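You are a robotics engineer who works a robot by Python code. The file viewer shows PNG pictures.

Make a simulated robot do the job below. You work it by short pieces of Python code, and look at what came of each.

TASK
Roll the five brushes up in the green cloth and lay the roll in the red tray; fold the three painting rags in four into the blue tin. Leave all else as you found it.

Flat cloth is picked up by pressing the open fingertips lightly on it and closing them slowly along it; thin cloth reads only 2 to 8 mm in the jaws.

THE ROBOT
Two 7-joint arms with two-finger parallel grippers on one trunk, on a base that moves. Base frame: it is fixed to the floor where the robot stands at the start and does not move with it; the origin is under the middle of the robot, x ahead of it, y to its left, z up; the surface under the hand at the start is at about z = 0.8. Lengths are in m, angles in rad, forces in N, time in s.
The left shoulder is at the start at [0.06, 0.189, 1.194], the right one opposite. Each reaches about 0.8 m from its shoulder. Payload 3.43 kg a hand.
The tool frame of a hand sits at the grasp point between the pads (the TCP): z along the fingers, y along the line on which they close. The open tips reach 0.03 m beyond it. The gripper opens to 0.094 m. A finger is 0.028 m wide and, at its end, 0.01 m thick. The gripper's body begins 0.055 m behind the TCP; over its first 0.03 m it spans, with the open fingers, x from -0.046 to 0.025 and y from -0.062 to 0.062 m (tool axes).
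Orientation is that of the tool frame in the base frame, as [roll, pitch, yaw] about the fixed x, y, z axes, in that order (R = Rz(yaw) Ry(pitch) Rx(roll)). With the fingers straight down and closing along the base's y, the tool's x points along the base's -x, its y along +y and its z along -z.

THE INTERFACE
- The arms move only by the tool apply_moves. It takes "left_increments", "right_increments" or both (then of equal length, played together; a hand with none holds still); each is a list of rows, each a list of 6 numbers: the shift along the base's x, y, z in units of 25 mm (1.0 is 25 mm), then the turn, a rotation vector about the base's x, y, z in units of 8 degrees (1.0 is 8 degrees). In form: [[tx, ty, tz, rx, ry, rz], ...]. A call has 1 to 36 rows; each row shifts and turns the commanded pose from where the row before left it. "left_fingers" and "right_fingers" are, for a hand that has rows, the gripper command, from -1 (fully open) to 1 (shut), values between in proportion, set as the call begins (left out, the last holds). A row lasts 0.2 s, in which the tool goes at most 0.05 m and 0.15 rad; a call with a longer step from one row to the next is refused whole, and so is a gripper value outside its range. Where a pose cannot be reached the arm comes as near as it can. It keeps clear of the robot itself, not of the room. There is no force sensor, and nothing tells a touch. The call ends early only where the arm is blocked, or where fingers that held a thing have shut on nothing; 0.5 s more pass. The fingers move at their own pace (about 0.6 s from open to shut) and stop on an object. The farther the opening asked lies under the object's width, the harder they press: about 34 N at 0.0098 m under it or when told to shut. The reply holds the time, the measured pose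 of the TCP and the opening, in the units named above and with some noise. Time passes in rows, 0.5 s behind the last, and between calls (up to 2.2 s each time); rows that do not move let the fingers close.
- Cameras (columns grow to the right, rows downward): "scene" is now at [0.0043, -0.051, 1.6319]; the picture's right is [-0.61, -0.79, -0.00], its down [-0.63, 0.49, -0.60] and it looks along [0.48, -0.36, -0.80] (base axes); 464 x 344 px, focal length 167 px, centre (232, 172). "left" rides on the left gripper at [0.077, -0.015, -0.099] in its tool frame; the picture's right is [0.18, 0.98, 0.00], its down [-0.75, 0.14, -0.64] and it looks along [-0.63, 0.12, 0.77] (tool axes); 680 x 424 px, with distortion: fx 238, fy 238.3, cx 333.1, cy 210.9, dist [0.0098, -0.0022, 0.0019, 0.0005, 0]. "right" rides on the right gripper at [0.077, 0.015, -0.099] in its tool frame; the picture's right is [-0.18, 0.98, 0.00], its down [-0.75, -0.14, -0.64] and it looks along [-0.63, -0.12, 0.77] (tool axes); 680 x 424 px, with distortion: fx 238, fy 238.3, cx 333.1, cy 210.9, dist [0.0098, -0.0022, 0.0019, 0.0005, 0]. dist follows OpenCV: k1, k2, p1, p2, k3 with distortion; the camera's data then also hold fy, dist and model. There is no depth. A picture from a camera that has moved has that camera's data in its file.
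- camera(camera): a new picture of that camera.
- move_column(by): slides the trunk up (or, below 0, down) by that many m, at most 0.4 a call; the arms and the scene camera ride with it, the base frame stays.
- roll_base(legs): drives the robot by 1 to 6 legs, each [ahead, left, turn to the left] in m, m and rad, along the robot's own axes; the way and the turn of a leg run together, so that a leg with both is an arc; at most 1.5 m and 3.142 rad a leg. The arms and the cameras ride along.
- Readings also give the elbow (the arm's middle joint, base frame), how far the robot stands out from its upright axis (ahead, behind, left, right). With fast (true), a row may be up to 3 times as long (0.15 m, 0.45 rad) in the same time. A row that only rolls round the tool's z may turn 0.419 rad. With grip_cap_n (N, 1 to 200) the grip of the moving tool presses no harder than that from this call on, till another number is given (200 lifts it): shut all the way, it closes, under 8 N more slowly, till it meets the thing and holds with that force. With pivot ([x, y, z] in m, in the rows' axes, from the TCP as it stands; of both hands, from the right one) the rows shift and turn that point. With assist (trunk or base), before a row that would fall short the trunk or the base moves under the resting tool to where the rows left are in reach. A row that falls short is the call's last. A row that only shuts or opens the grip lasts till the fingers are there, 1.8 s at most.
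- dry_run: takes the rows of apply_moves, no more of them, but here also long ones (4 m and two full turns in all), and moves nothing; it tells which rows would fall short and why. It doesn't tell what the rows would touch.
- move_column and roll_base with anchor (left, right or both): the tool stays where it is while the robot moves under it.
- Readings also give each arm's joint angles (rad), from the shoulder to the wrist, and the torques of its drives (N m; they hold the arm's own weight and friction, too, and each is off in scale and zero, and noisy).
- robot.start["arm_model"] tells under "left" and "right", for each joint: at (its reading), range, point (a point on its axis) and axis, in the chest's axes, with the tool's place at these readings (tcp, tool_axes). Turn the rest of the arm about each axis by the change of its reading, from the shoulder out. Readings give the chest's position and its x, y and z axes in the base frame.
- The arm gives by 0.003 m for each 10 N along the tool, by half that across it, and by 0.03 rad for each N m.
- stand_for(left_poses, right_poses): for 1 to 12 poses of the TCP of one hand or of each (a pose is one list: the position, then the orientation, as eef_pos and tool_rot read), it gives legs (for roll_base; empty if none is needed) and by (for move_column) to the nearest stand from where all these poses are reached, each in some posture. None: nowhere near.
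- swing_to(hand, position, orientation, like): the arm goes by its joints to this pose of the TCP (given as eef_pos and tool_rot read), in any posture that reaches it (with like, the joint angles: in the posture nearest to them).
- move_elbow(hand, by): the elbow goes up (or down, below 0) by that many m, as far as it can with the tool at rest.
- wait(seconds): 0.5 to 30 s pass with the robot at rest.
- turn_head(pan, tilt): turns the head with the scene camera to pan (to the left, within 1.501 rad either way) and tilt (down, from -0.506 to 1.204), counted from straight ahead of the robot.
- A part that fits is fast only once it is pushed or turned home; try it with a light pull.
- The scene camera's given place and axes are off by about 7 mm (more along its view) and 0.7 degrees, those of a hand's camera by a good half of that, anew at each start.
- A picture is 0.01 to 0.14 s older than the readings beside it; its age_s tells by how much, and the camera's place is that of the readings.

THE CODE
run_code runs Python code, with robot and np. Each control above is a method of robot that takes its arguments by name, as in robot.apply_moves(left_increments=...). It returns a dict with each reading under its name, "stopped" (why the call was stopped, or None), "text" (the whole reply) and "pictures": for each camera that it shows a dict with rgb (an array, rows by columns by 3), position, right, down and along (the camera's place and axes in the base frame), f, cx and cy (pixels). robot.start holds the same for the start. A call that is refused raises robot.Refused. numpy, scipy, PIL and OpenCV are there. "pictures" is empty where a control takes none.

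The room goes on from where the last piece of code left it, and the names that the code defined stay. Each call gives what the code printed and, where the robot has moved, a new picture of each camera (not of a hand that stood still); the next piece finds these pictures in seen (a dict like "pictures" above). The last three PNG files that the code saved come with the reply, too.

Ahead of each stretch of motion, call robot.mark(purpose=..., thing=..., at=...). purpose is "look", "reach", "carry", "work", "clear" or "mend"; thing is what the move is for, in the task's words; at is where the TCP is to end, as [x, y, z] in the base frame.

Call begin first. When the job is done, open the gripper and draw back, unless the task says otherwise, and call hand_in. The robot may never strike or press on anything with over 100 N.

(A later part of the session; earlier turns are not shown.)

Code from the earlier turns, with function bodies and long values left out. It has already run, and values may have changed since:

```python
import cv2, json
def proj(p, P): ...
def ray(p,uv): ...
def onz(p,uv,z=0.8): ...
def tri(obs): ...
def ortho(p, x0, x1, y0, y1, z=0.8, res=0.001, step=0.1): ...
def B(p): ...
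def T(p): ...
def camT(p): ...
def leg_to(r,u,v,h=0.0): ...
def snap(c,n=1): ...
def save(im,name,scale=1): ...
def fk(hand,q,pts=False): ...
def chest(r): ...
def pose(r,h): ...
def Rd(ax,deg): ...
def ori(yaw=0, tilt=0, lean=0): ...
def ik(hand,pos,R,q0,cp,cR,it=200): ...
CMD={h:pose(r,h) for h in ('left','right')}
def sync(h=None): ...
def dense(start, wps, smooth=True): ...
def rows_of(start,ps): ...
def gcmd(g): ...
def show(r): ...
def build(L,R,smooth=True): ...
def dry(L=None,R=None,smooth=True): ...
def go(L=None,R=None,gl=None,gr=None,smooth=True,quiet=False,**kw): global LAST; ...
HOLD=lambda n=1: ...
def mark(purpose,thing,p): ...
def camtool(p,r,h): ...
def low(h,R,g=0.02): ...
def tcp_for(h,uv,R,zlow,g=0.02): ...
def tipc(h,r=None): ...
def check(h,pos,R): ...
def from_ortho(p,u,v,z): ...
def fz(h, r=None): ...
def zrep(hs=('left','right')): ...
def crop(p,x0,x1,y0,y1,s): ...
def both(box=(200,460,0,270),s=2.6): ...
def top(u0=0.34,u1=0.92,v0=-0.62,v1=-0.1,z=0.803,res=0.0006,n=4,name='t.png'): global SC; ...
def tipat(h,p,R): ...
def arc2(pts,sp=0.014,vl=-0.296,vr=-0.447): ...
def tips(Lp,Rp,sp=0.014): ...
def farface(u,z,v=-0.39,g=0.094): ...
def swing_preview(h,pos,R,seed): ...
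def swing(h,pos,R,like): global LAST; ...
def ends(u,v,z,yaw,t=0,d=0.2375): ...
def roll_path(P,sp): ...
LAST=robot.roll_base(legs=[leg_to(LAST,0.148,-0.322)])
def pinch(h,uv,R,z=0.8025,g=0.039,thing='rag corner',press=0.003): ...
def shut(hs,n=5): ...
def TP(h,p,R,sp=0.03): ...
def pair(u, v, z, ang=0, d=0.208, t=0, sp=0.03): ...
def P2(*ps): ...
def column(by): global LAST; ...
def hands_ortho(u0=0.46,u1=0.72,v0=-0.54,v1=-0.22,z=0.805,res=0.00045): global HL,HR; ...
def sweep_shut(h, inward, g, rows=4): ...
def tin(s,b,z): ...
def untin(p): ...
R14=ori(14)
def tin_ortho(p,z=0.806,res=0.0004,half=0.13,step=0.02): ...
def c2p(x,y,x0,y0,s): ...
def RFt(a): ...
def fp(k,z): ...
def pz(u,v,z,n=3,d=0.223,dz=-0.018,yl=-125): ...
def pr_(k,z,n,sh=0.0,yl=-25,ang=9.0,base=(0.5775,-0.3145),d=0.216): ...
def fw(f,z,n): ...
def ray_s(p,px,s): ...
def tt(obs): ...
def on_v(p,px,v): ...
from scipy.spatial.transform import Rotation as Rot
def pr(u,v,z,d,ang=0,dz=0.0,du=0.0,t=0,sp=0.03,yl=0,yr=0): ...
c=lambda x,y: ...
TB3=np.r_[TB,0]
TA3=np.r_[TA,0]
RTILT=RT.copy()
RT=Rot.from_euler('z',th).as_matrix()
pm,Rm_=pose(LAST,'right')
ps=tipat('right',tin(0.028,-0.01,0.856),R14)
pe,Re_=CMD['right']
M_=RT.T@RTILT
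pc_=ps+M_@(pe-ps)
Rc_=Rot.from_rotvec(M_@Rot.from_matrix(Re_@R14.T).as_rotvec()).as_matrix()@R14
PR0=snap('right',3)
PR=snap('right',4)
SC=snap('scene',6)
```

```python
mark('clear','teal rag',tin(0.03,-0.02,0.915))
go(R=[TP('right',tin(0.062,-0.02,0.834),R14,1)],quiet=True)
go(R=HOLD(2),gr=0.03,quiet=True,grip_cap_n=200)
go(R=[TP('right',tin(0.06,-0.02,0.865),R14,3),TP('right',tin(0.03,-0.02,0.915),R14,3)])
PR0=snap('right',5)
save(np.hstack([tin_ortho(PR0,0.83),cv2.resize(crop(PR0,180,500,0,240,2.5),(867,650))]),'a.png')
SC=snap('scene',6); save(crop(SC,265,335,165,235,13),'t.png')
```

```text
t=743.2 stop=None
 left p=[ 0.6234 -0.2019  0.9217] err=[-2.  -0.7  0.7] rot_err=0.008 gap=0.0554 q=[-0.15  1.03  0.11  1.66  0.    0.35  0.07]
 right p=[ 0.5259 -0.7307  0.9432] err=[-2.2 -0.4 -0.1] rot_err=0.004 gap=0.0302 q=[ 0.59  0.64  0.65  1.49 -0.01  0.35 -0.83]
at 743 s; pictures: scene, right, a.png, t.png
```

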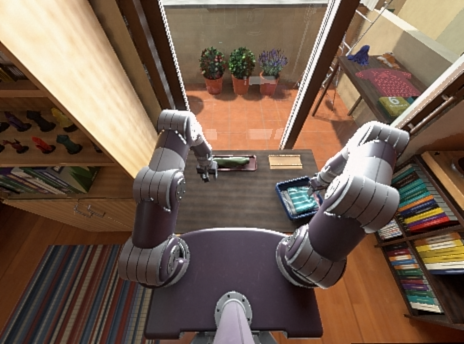

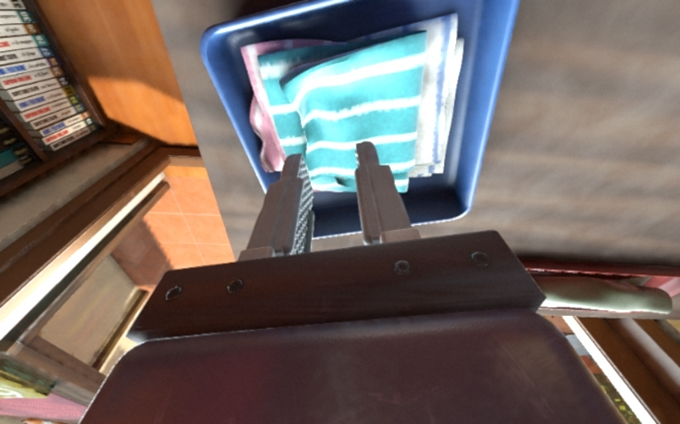

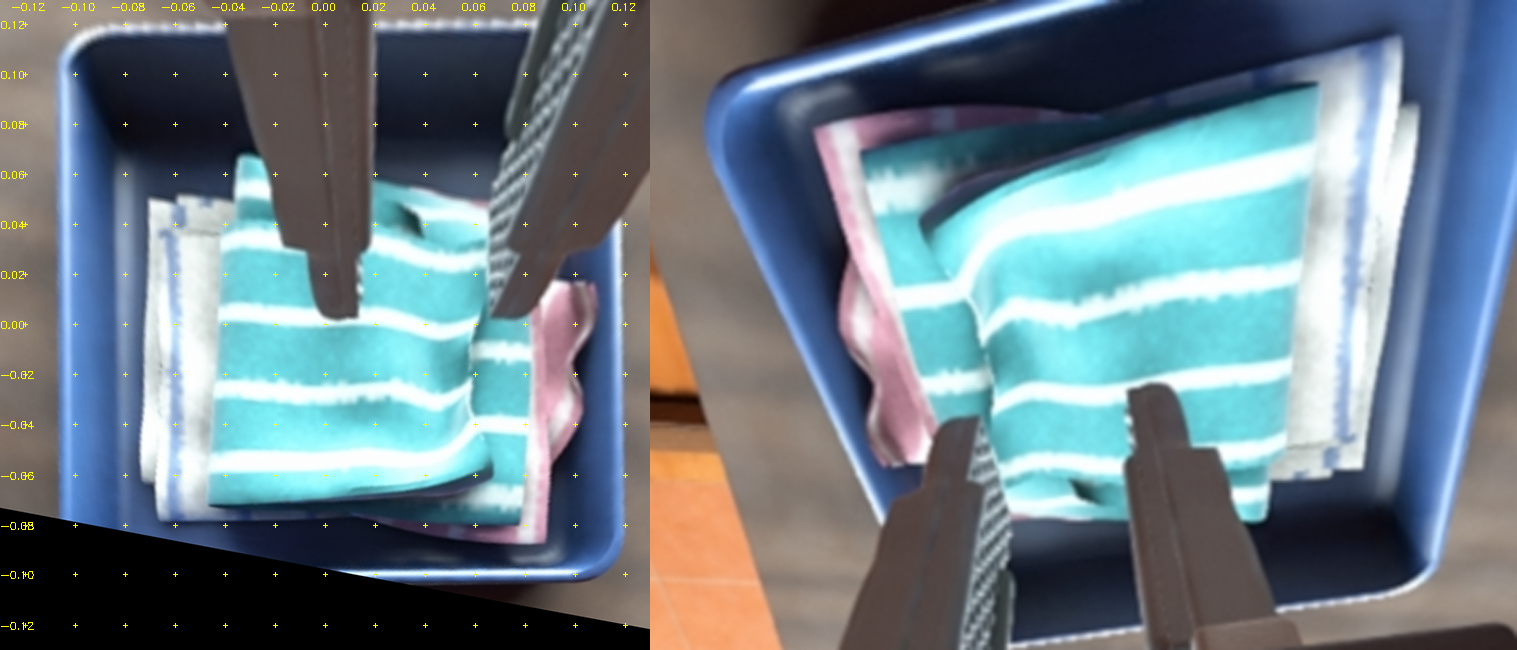

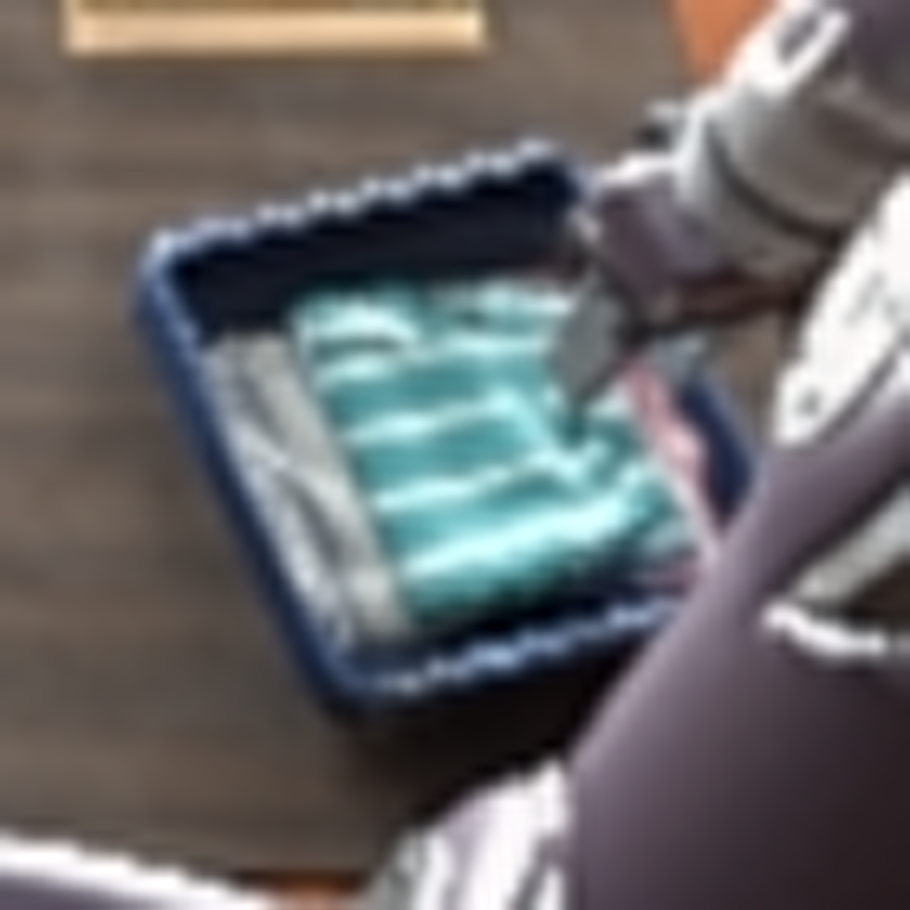

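```python
mark('look','teal rag',tin(0.04,0.05,0.90))
go(R=[TP('right',tin(0.04,0.05,0.90),R14,5)],gr=0.085)
PR=snap('right',8)
im=crop(PR,190,470,0,190,5); save((255*(im/255.)**1.5).astype(np.uint8),'a.png'); save(tin_ortho(PR,0.83),'b.png')
```

```text
t=744.9 stop=None
 left p=[ 0.6233 -0.2019  0.9218] err=[-2.1 -0.8  0.8] rot_err=0.008 gap=0.0554 q=[-0.15  1.03  0.11  1.66  0.    0.34  0.07]
 right p=[ 0.5971 -0.7243  0.9285] err=[-1.4 -1.3  0.2] rot_err=0.004 gap=0.0846 q=[ 0.49  0.85  0.54  1.26 -0.01  0.5  -0.74]
at 745 s; pictures: scene, right, a.png, b.png
```

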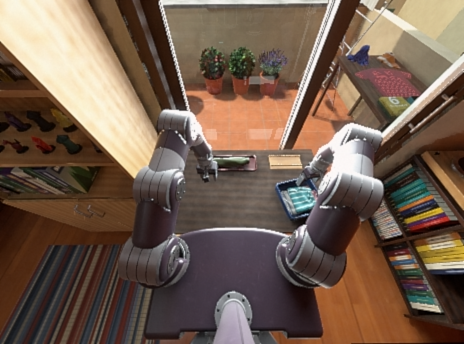

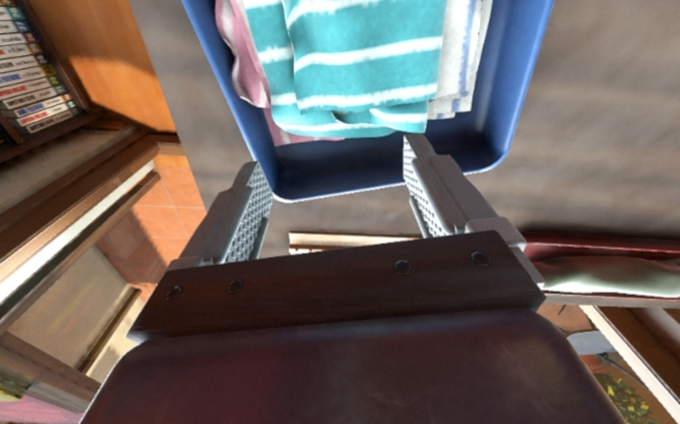

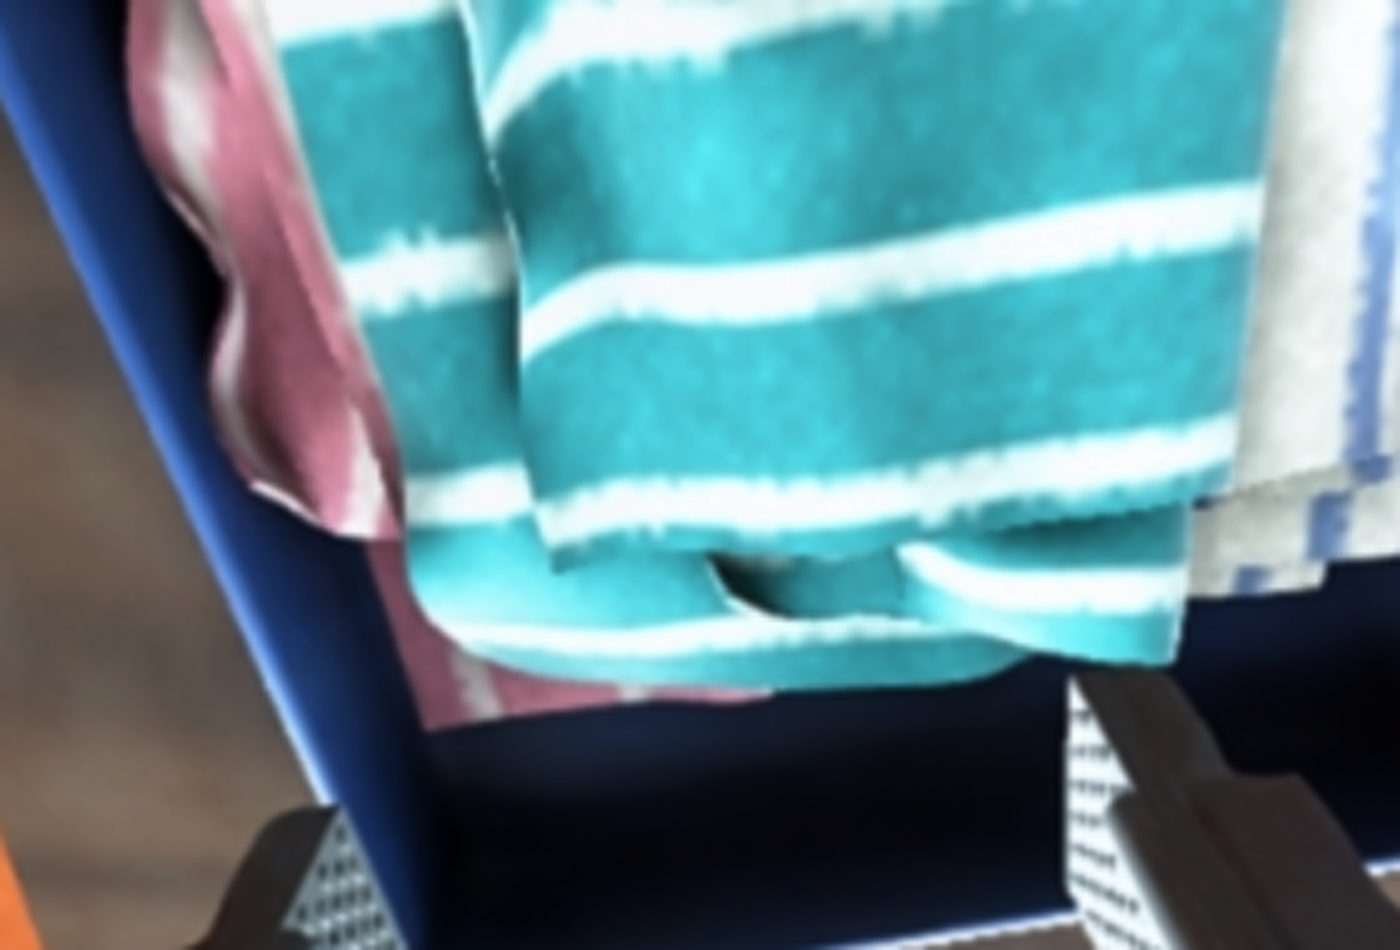

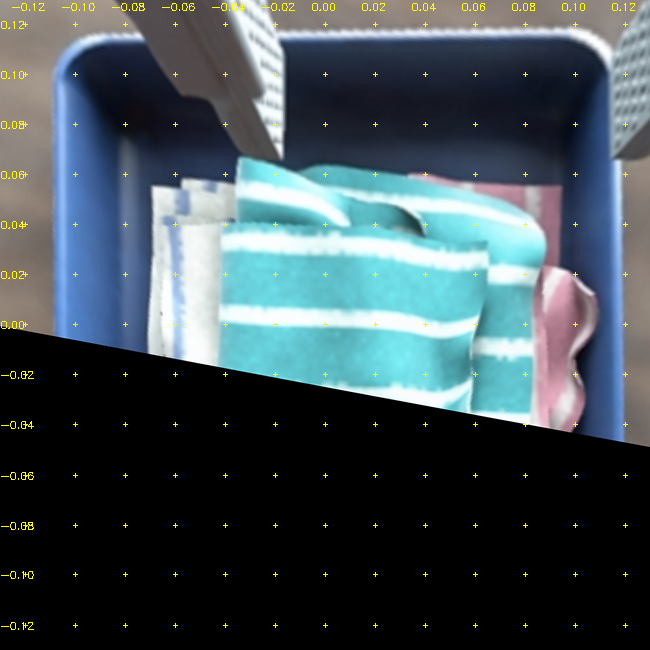

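```python
pv=tin(0.025,0.115,0.875)
Rv=ori(-166)
mark('look','teal rag',pv)
Rp=[TP('right',tin(0.035,0.07,0.895),ori(-46),6),TP('right',tin(0.03,0.095,0.885),ori(-106),6),TP('right',pv,Rv,6)]
dry(R=Rp)
```

```text
19 every row is in reach
at 745 s; pictures: scene
```

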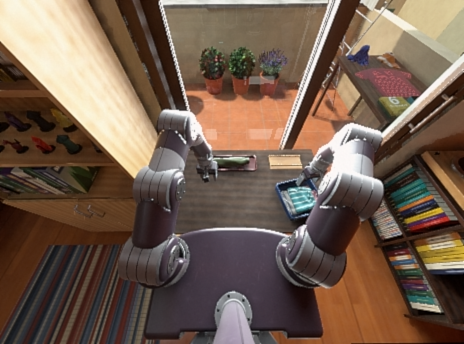

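```python
Rp=[TP('right',tin(0.035,0.07,0.895),ori(-46),7),TP('right',tin(0.03,0.095,0.885),ori(-106),8),TP('right',pv,Rv,8)]
go(R=Rp)
PF=snap('right',8)
im=crop(PF,230,460,110,260,6.5); save((255*(im/255.)**1.2).astype(np.uint8),'a.png'); save(tin_ortho(PF,0.83),'b.png')
```

```text
t=750.0 stop=None
 left p=[ 0.6234 -0.2019  0.9217] err=[-2.  -0.7  0.7] rot_err=0.008 gap=0.0554 q=[-0.15  1.03  0.11  1.66  0.    0.34  0.07]
 right p=[ 0.646  -0.6949  0.9038] err=[-1.3 -0.8  0.5] rot_err=0.006 gap=0.0846 q=[0.39 1.02 0.46 1.09 0.   0.58 2.5 ]
at 750 s; pictures: scene, right, a.png, b.png
```

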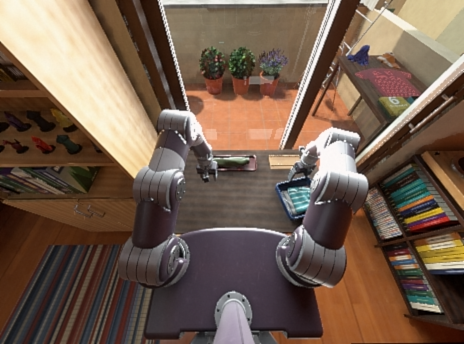

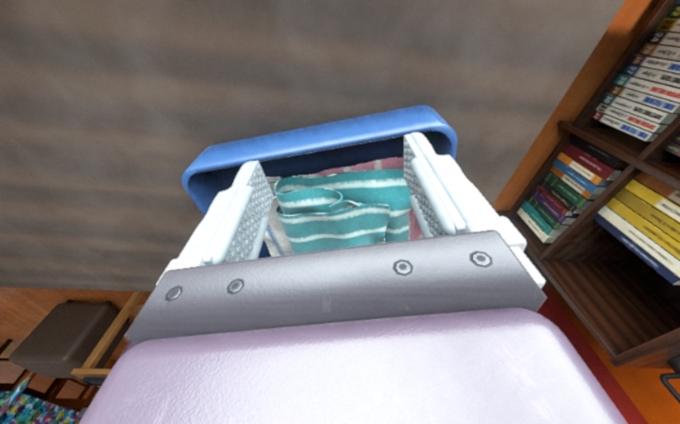

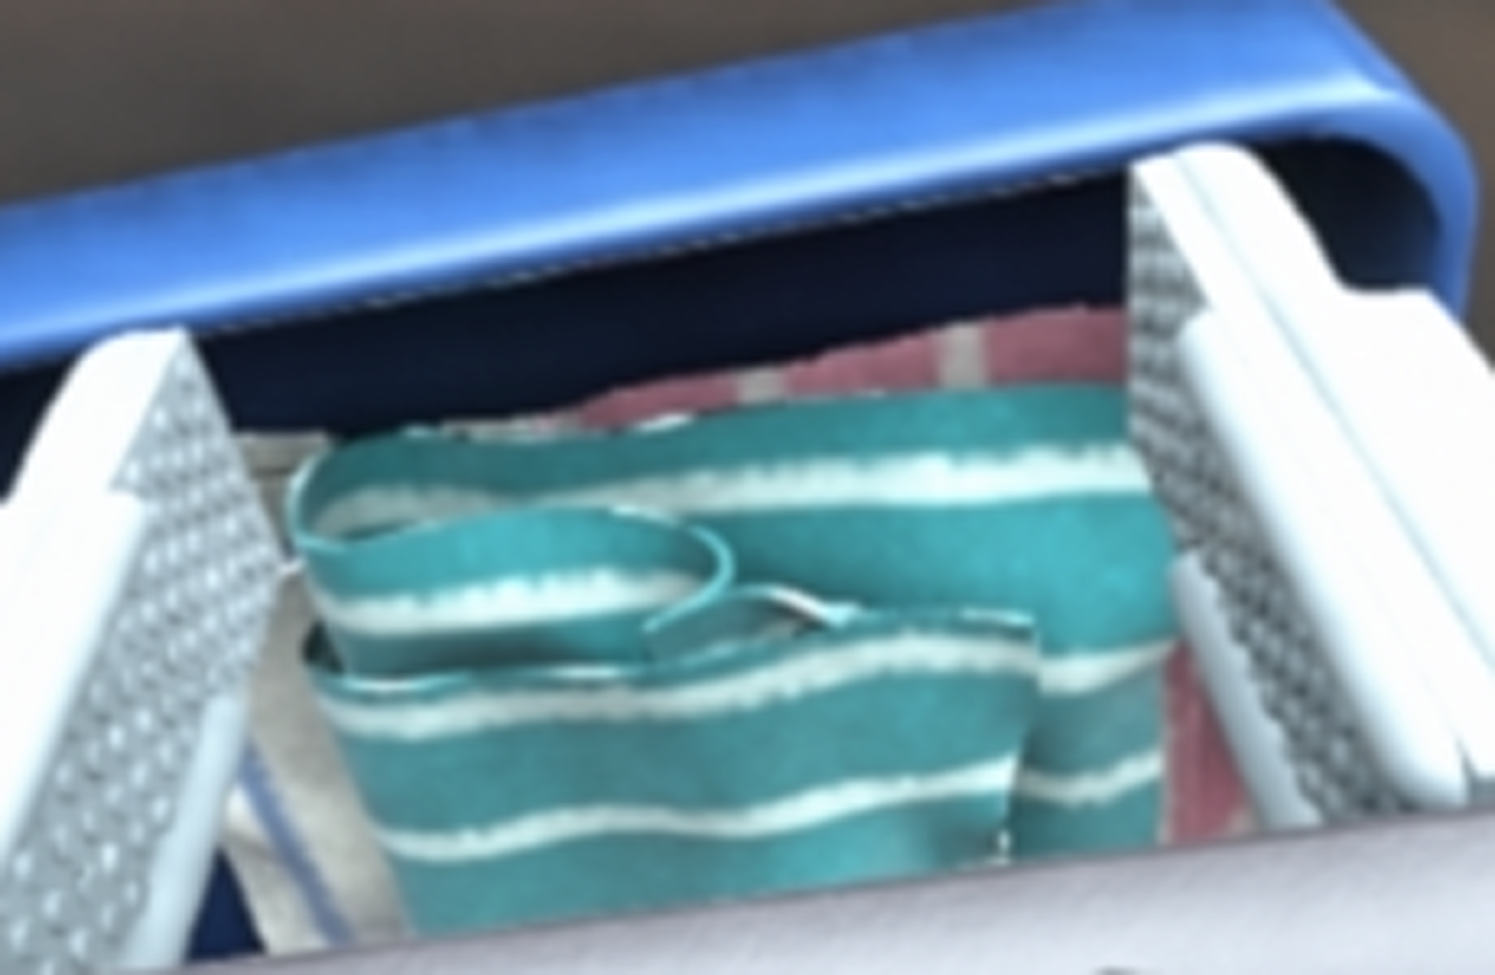

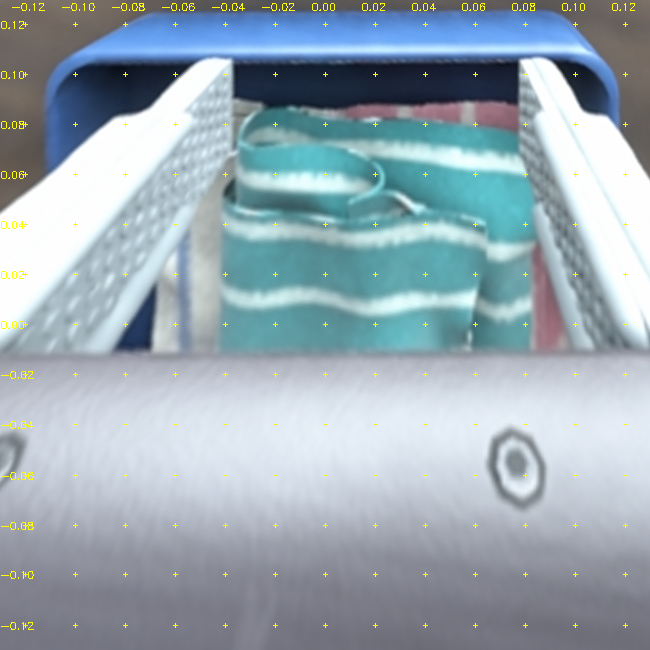

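```python
ca=lambda x,y:c2p(x,y,190,0,5); cb=lambda x,y:c2p(x,y,230,110,6.5)
for nm,a,b_ in [('topcorner',(555,572),(1032,620)),('under',(712,555),(845,618)),('arch',(755,605),(775,590)),('creaseIn',(1172,660),(298,535)),('creaseTop',(1230,490),(310,680)),('stripe2nd',(410,505),(1168,655))]:
    print(nm,tt([(PR,ca(*a)),(PF,cb(*b_))]))
```

```text
topcorner (array([0.0653, 0.0354, 0.8238]), [array([ 0.5, -0.1]), array([ 0.4, -0. ])])
under (array([0.0387, 0.0384, 0.821 ]), [array([ 1.1, -0.1]), array([ 1. , -0.1])])
arch (array([0.0311, 0.0472, 0.8234]), [array([ 3.2, -0.3]), array([ 2.9, -0.2])])
creaseIn (array([-0.0366,  0.0697,  0.8236]), [array([0.4, 0. ]), array([ 0.3, -0.1])])
creaseTop (array([-0.0442,  0.0431,  0.8232]), [array([0.4, 0. ]), array([ 0.3, -0.1])])
stripe2nd (array([0.0862, 0.0217, 0.8204]), [array([ 0.8, -0.2]), array([0.7, 0. ])])
at 750 s; pictures: none, as the robot has not moved
```

```python
Rkb=Rot.from_rotvec(TA3*np.radians(8)).as_matrix()
print((Rkb@np.array([0,0,-1.]))@TB3)
RFAR=Rkb@ori(-76)
mark('mend','teal rag',tin(0.042,0.039,0.826))
go(R=[TP('right',tin(0.035,0.07,0.878),ori(-116),7),TP('right',tin(0.042,0.041,0.852),RFAR,6)],gr=0.038,quiet=True)
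PRa=snap('right',3)
go(R=[TP('right',tin(0.042,0.040,0.826),RFAR,3)])
PR=snap('right',4)
save(np.hstack([crop(PRa,220,440,30,255,4),crop(PR,220,440,30,255,4)]),'a.png')
```

```text
0.13917310096006544
t=754.1 stop=None
 left p=[ 0.6233 -0.202   0.9218] err=[-2.1 -0.9  0.8] rot_err=0.008 gap=0.0554 q=[-0.15  1.03  0.11  1.66  0.    0.35  0.07]
 right p=[ 0.5797 -0.735   0.8544] err=[-1.2 -0.7  0.5] rot_err=0.007 gap=0.0382 q=[0.58 0.95 0.7  1.13 0.36 0.29 0.4 ]
at 754 s; pictures: scene, right, a.png
```

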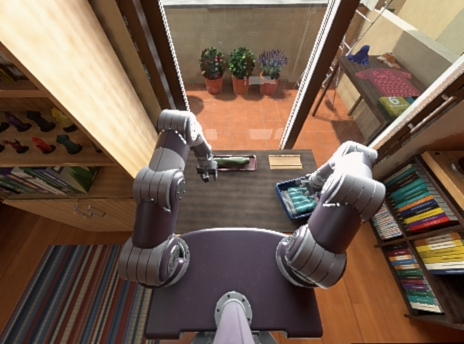

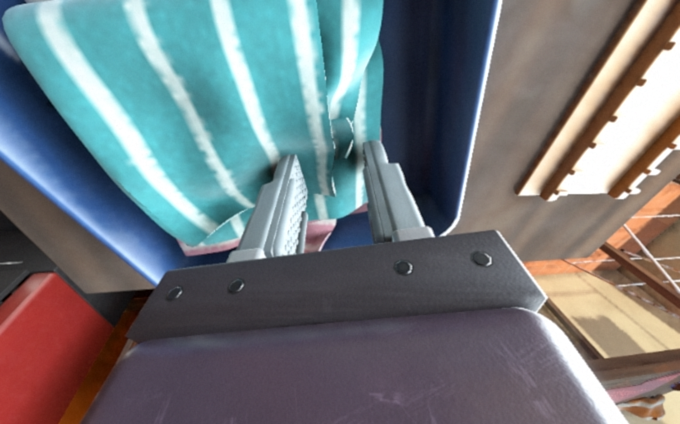

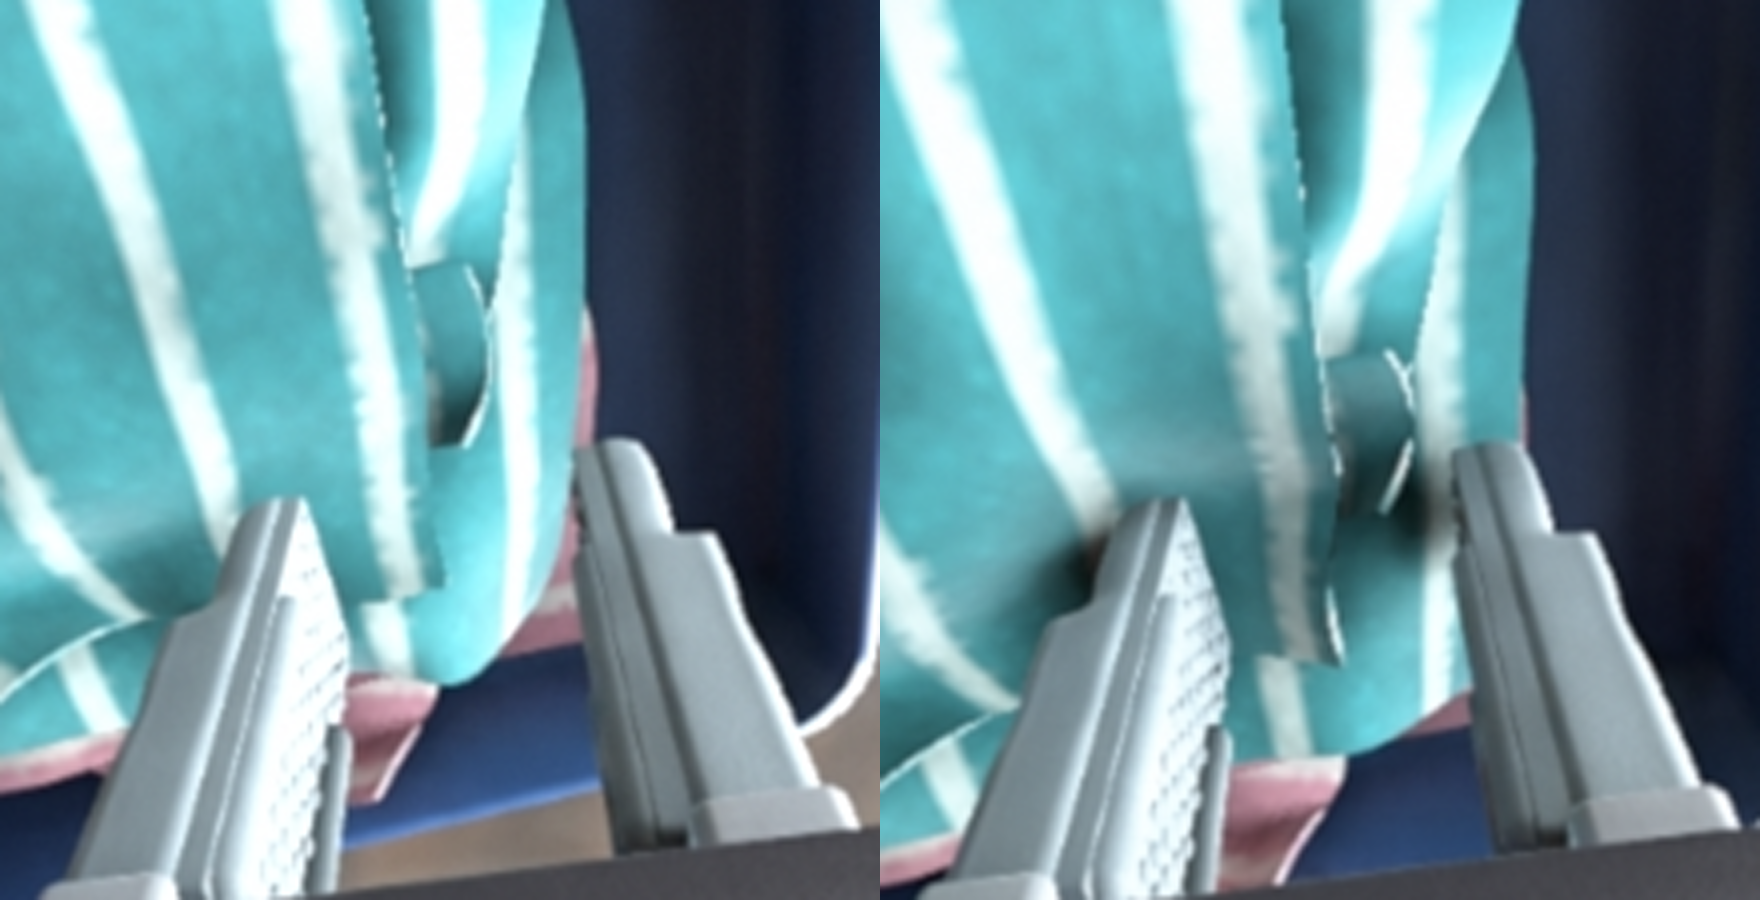

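```python
go(R=[TP('right',tin(0.040,0.039,0.8278),RFAR,1),TP('right',tin(0.040,0.036,0.8278),RFAR,5)]+HOLD(2),gr=0.0,grip_cap_n=7.5,smooth=False,quiet=True); print(LAST['right_finger_gap'])
go(R=HOLD(2),gr=0.0,grip_cap_n=25,quiet=True); print(LAST['right_finger_gap'])
PRa=snap('right',3)
if LAST['right_finger_gap']>0.0006:
    go(R=[TP('right',tin(0.043,0.037,0.843),RFAR,2)])
PR=snap('right',4)
save(np.hstack([crop(PRa,220,440,30,255,4),crop(PR,220,440,30,255,4)]),'a.png')
SC=snap('scene',6); save(crop(SC,265,335,165,235,13),'t.png')
```

```text
0.0036
0.0036
t=758.2 stop=None
 left p=[ 0.6234 -0.2021  0.9218] err=[-2.  -0.9  0.8] rot_err=0.008 gap=0.0554 q=[-0.15  1.03  0.11  1.66  0.    0.35  0.07]
 right p=[ 0.5762 -0.7365  0.8707] err=[-2.  -0.5 -0.2] rot_err=0.006 gap=0.0022 q=[0.59 0.89 0.71 1.17 0.37 0.3  0.39]
at 758 s; pictures: scene, right, a.png, t.png
```

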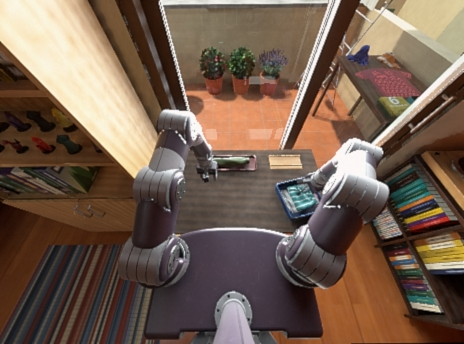

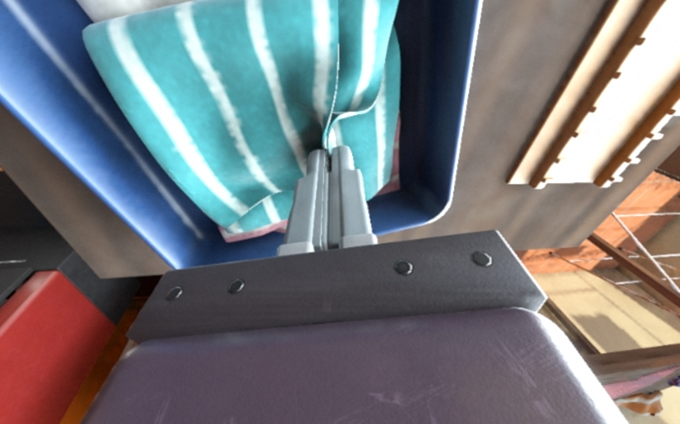

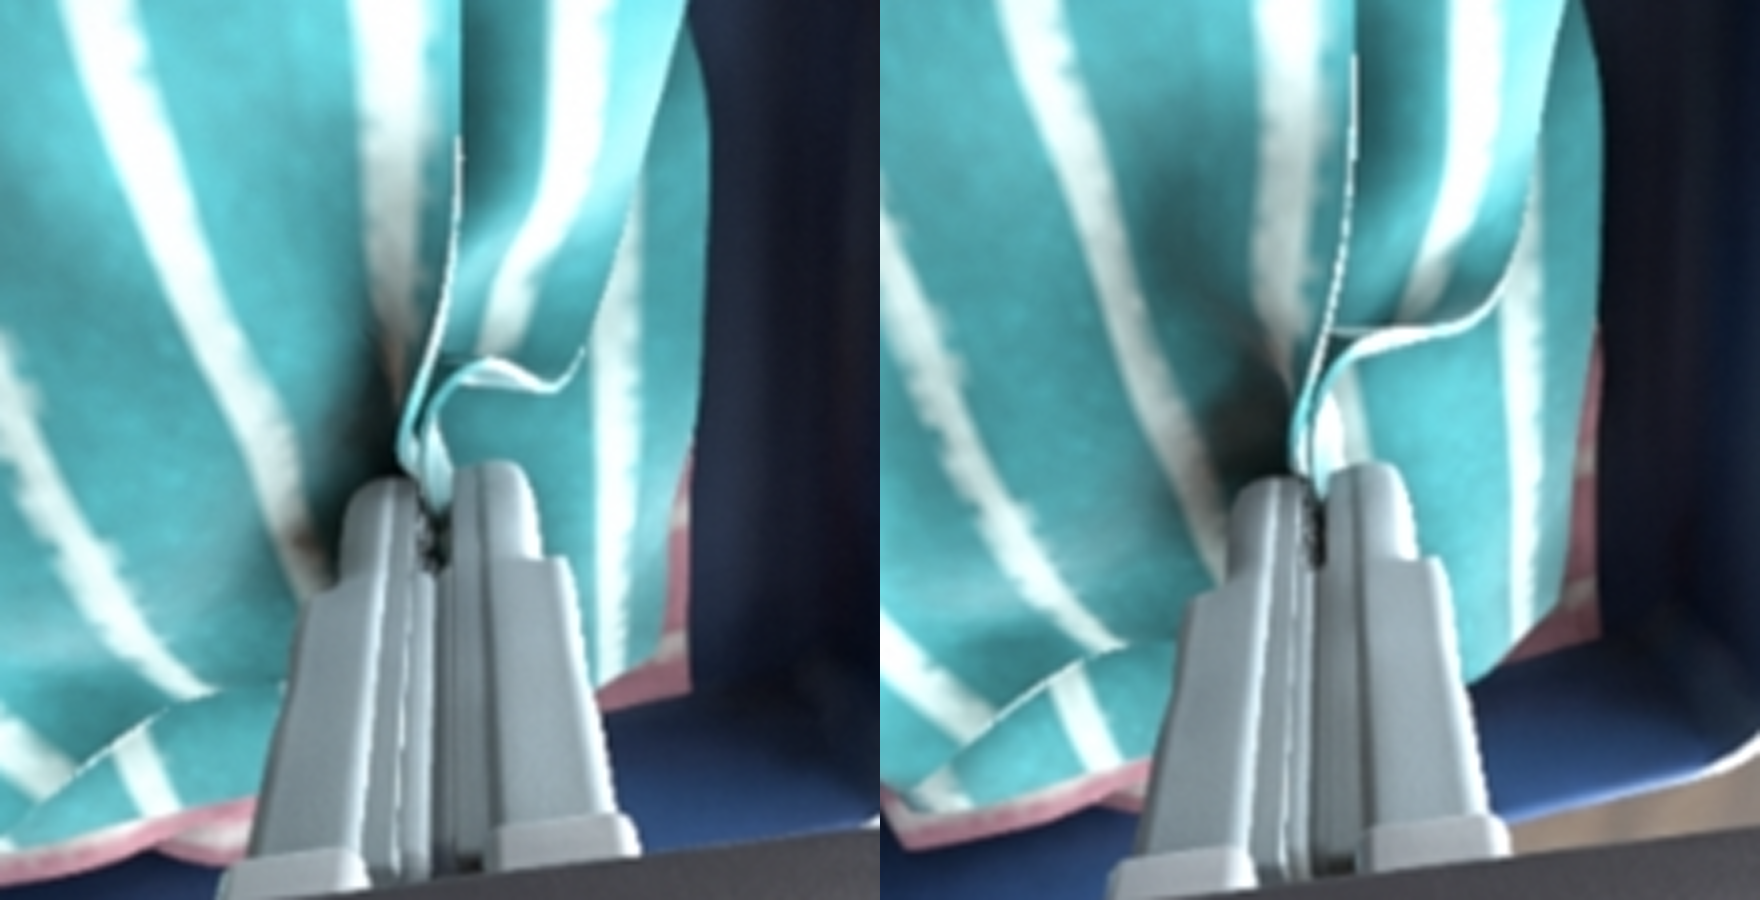

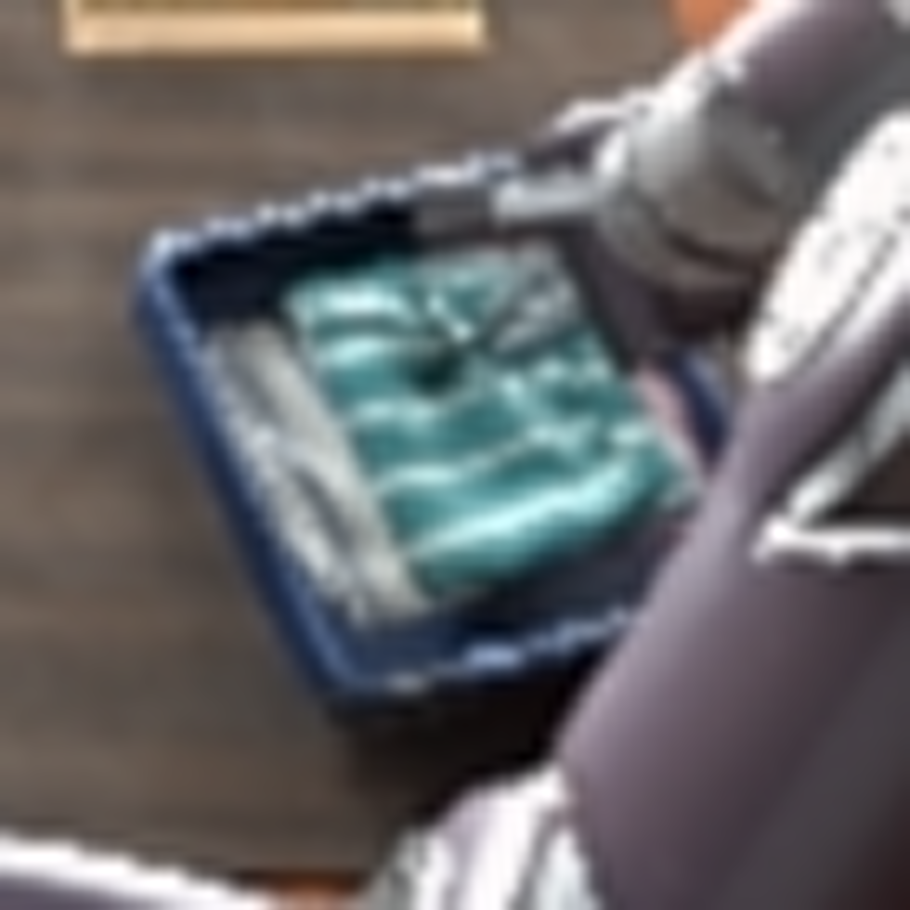

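```python
mark('mend','teal rag',tin(0.066,0.042,0.834))
go(R=[TP('right',tin(0.056,0.04,0.845),RFAR,2),TP('right',tin(0.066,0.042,0.835),RFAR,3)],quiet=True)
PRa=snap('right',3)
go(R=[TP('right',tin(0.066,0.047,0.835),RFAR,2)],gr=0.026,grip_cap_n=200,quiet=True)
mark('clear','teal rag',tin(0.0,0.03,0.93))
go(R=[TP('right',tin(0.065,0.05,0.865),RFAR,3),TP('right',tin(0.035,0.035,0.91),ori(-45),4),TP('right',tin(0.015,-0.005,0.93),ori(0),6)],quiet=True)
go(R=HOLD(1),gr=0.09)
PR=snap('right',6)
save(np.hstack([cv2.resize(crop(PRa,220,440,30,255,4),(636,650)),tin_ortho(PR,0.83)]),'a.png')
im=crop(PR,220,450,0,190,5); save((255*(im/255.)**1.3).astype(np.uint8),'b.png')
SC=snap('scene',6); save(crop(SC,265,335,165,235,13),'t.png')
```

```text
t=764.3 stop=None
 left p=[ 0.6234 -0.2019  0.9217] err=[-2.  -0.7  0.7] rot_err=0.008 gap=0.0554 q=[-0.15  1.03  0.11  1.66  0.    0.35  0.07]
 right p=[ 0.5368 -0.7145  0.9587] err=[-2.3 -1.1  0.4] rot_err=0.004 gap=0.0904 q=[ 0.54  0.57  0.71  1.47 -0.01  0.39 -0.55]
at 764 s; pictures: scene, right, a.png, b.png, t.png
```

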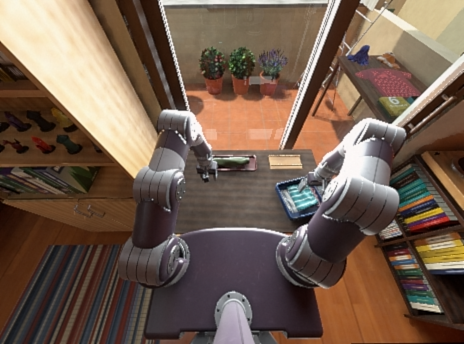

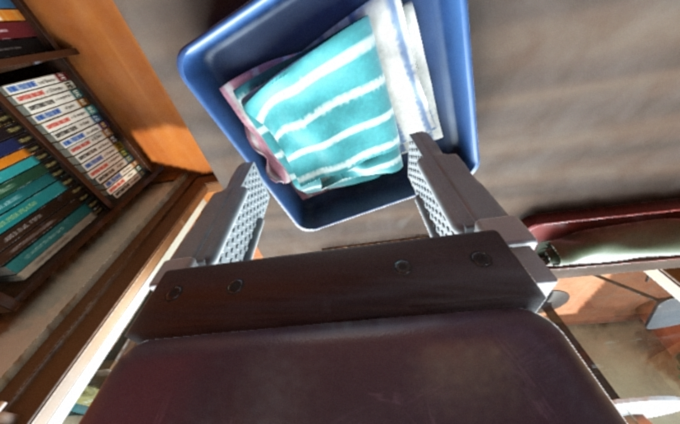

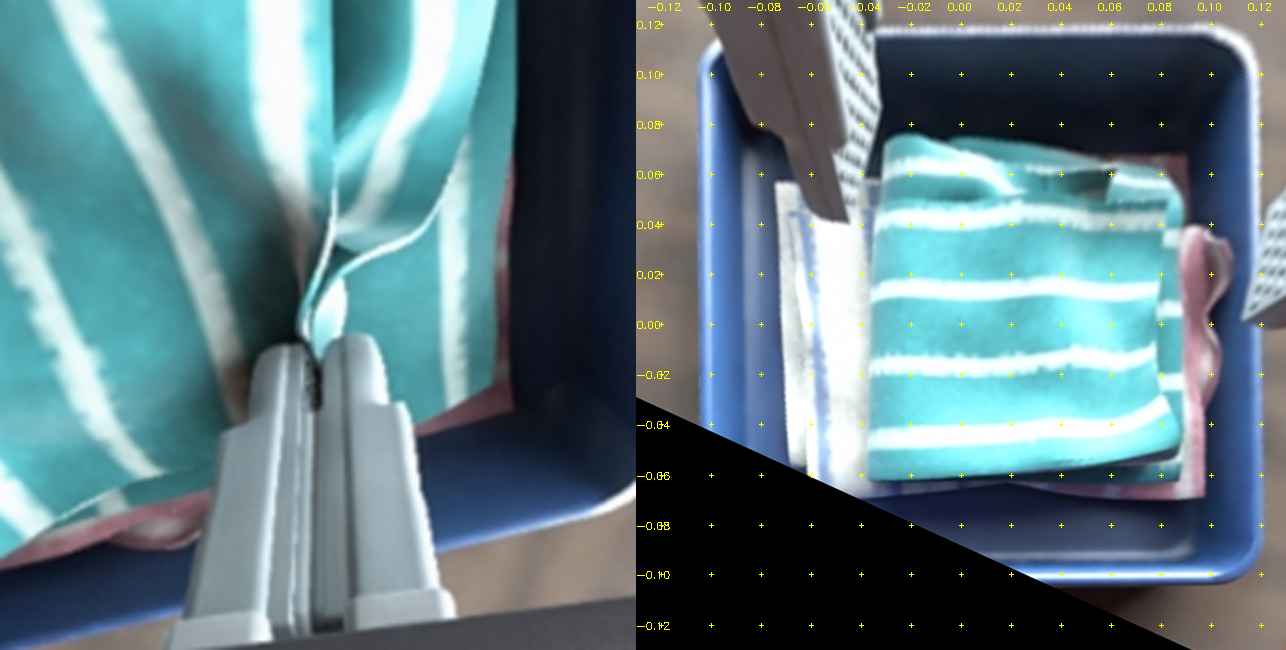

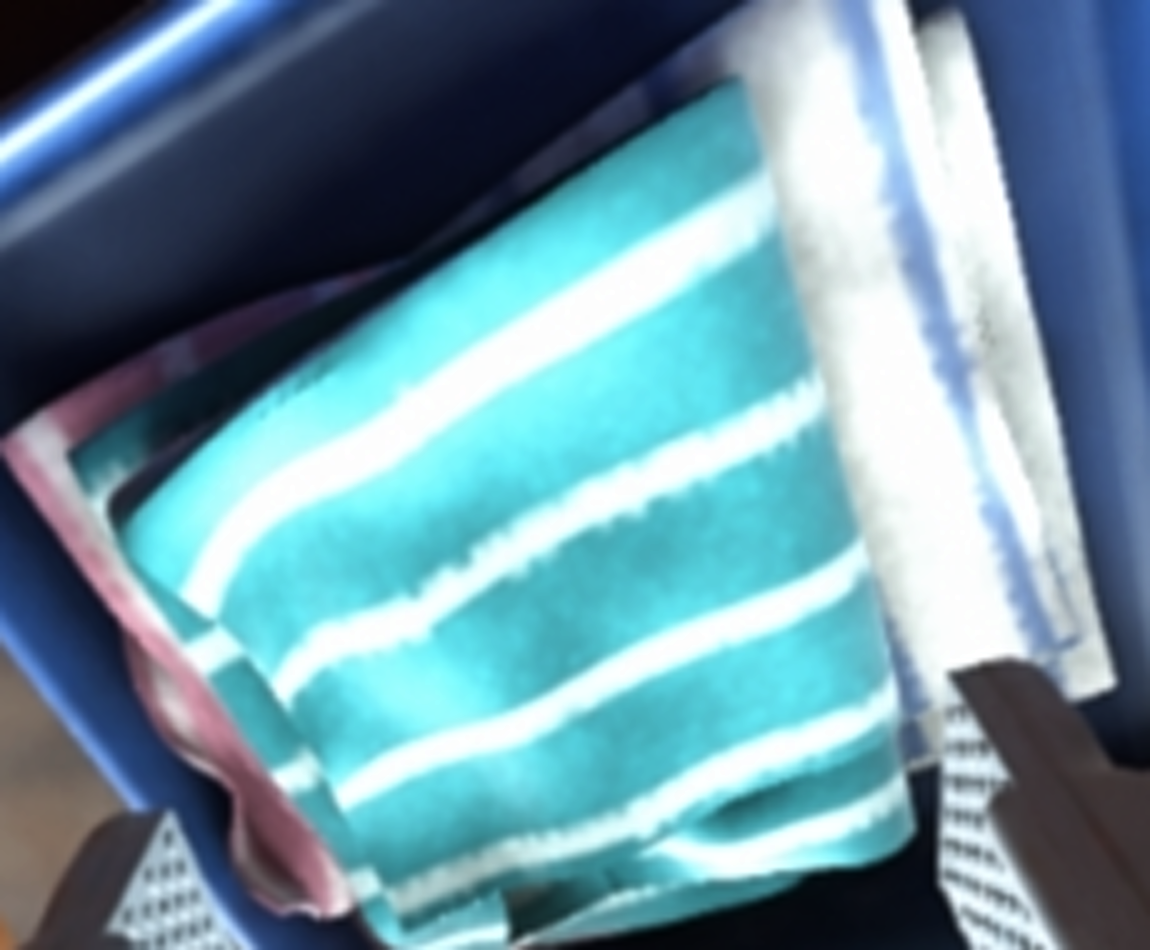

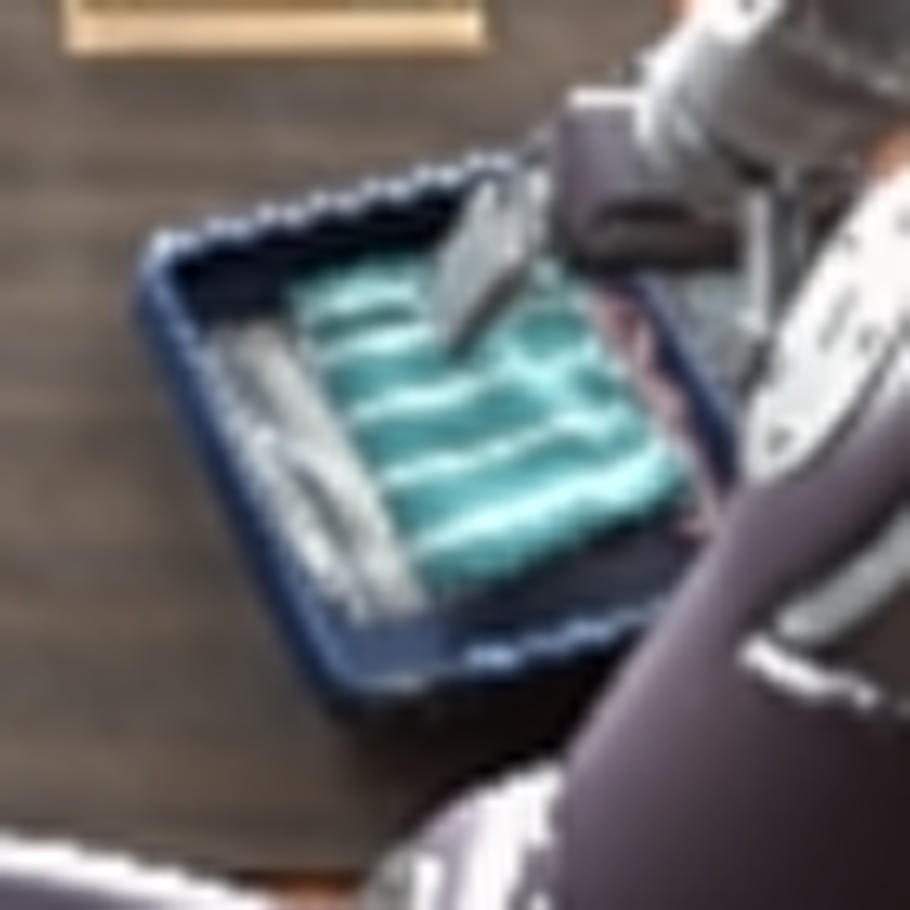

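```python
mark('clear','hands',(0.56,-0.50,1.02))
go(L=[TP('left',(0.60,-0.19,0.96),ori(-10),4),TP('left',(0.58,-0.17,1.02),ori(-15),5)],R=[TP('right',(0.545,-0.63,0.99),ori(0),4),TP('right',(0.56,-0.50,1.02),ori(5),5)],gl=0.09,gr=0.09)
HL=snap('left',5); HR=snap('right',5); SC=snap('scene',8)
save(np.hstack([HL['rgb'],HR['rgb']]),'a.png')
save(ortho(SC,0.34,0.93,-0.88,0.08,z=0.81,res=0.0008,step=0.05),'t.png')
save(np.vstack([ortho(HL,0.70,0.90,-0.82,-0.08,z=0.82,res=0.0005,step=0.05),ortho(HR,0.70,0.90,-0.82,-0.08,z=0.82,res=0.0005,step=0.05)]),'b.png')
```

```text
t=767.4 stop=None
 left p=[ 0.5831 -0.172   1.0466] err=[-2.1  0.1  0.6] rot_err=0.011 gap=0.0904 q=[-0.09  0.62  0.1   1.96 -0.    0.45 -0.15]
 right p=[ 0.5634 -0.5016  1.0491] err=[-1.9 -1.4  0.8] rot_err=0.007 gap=0.0904 q=[-0.04  0.27  0.67  1.69 -0.01  0.52 -0.04]
at 767 s; pictures: scene, right, left, a.png, t.png, b.png
```

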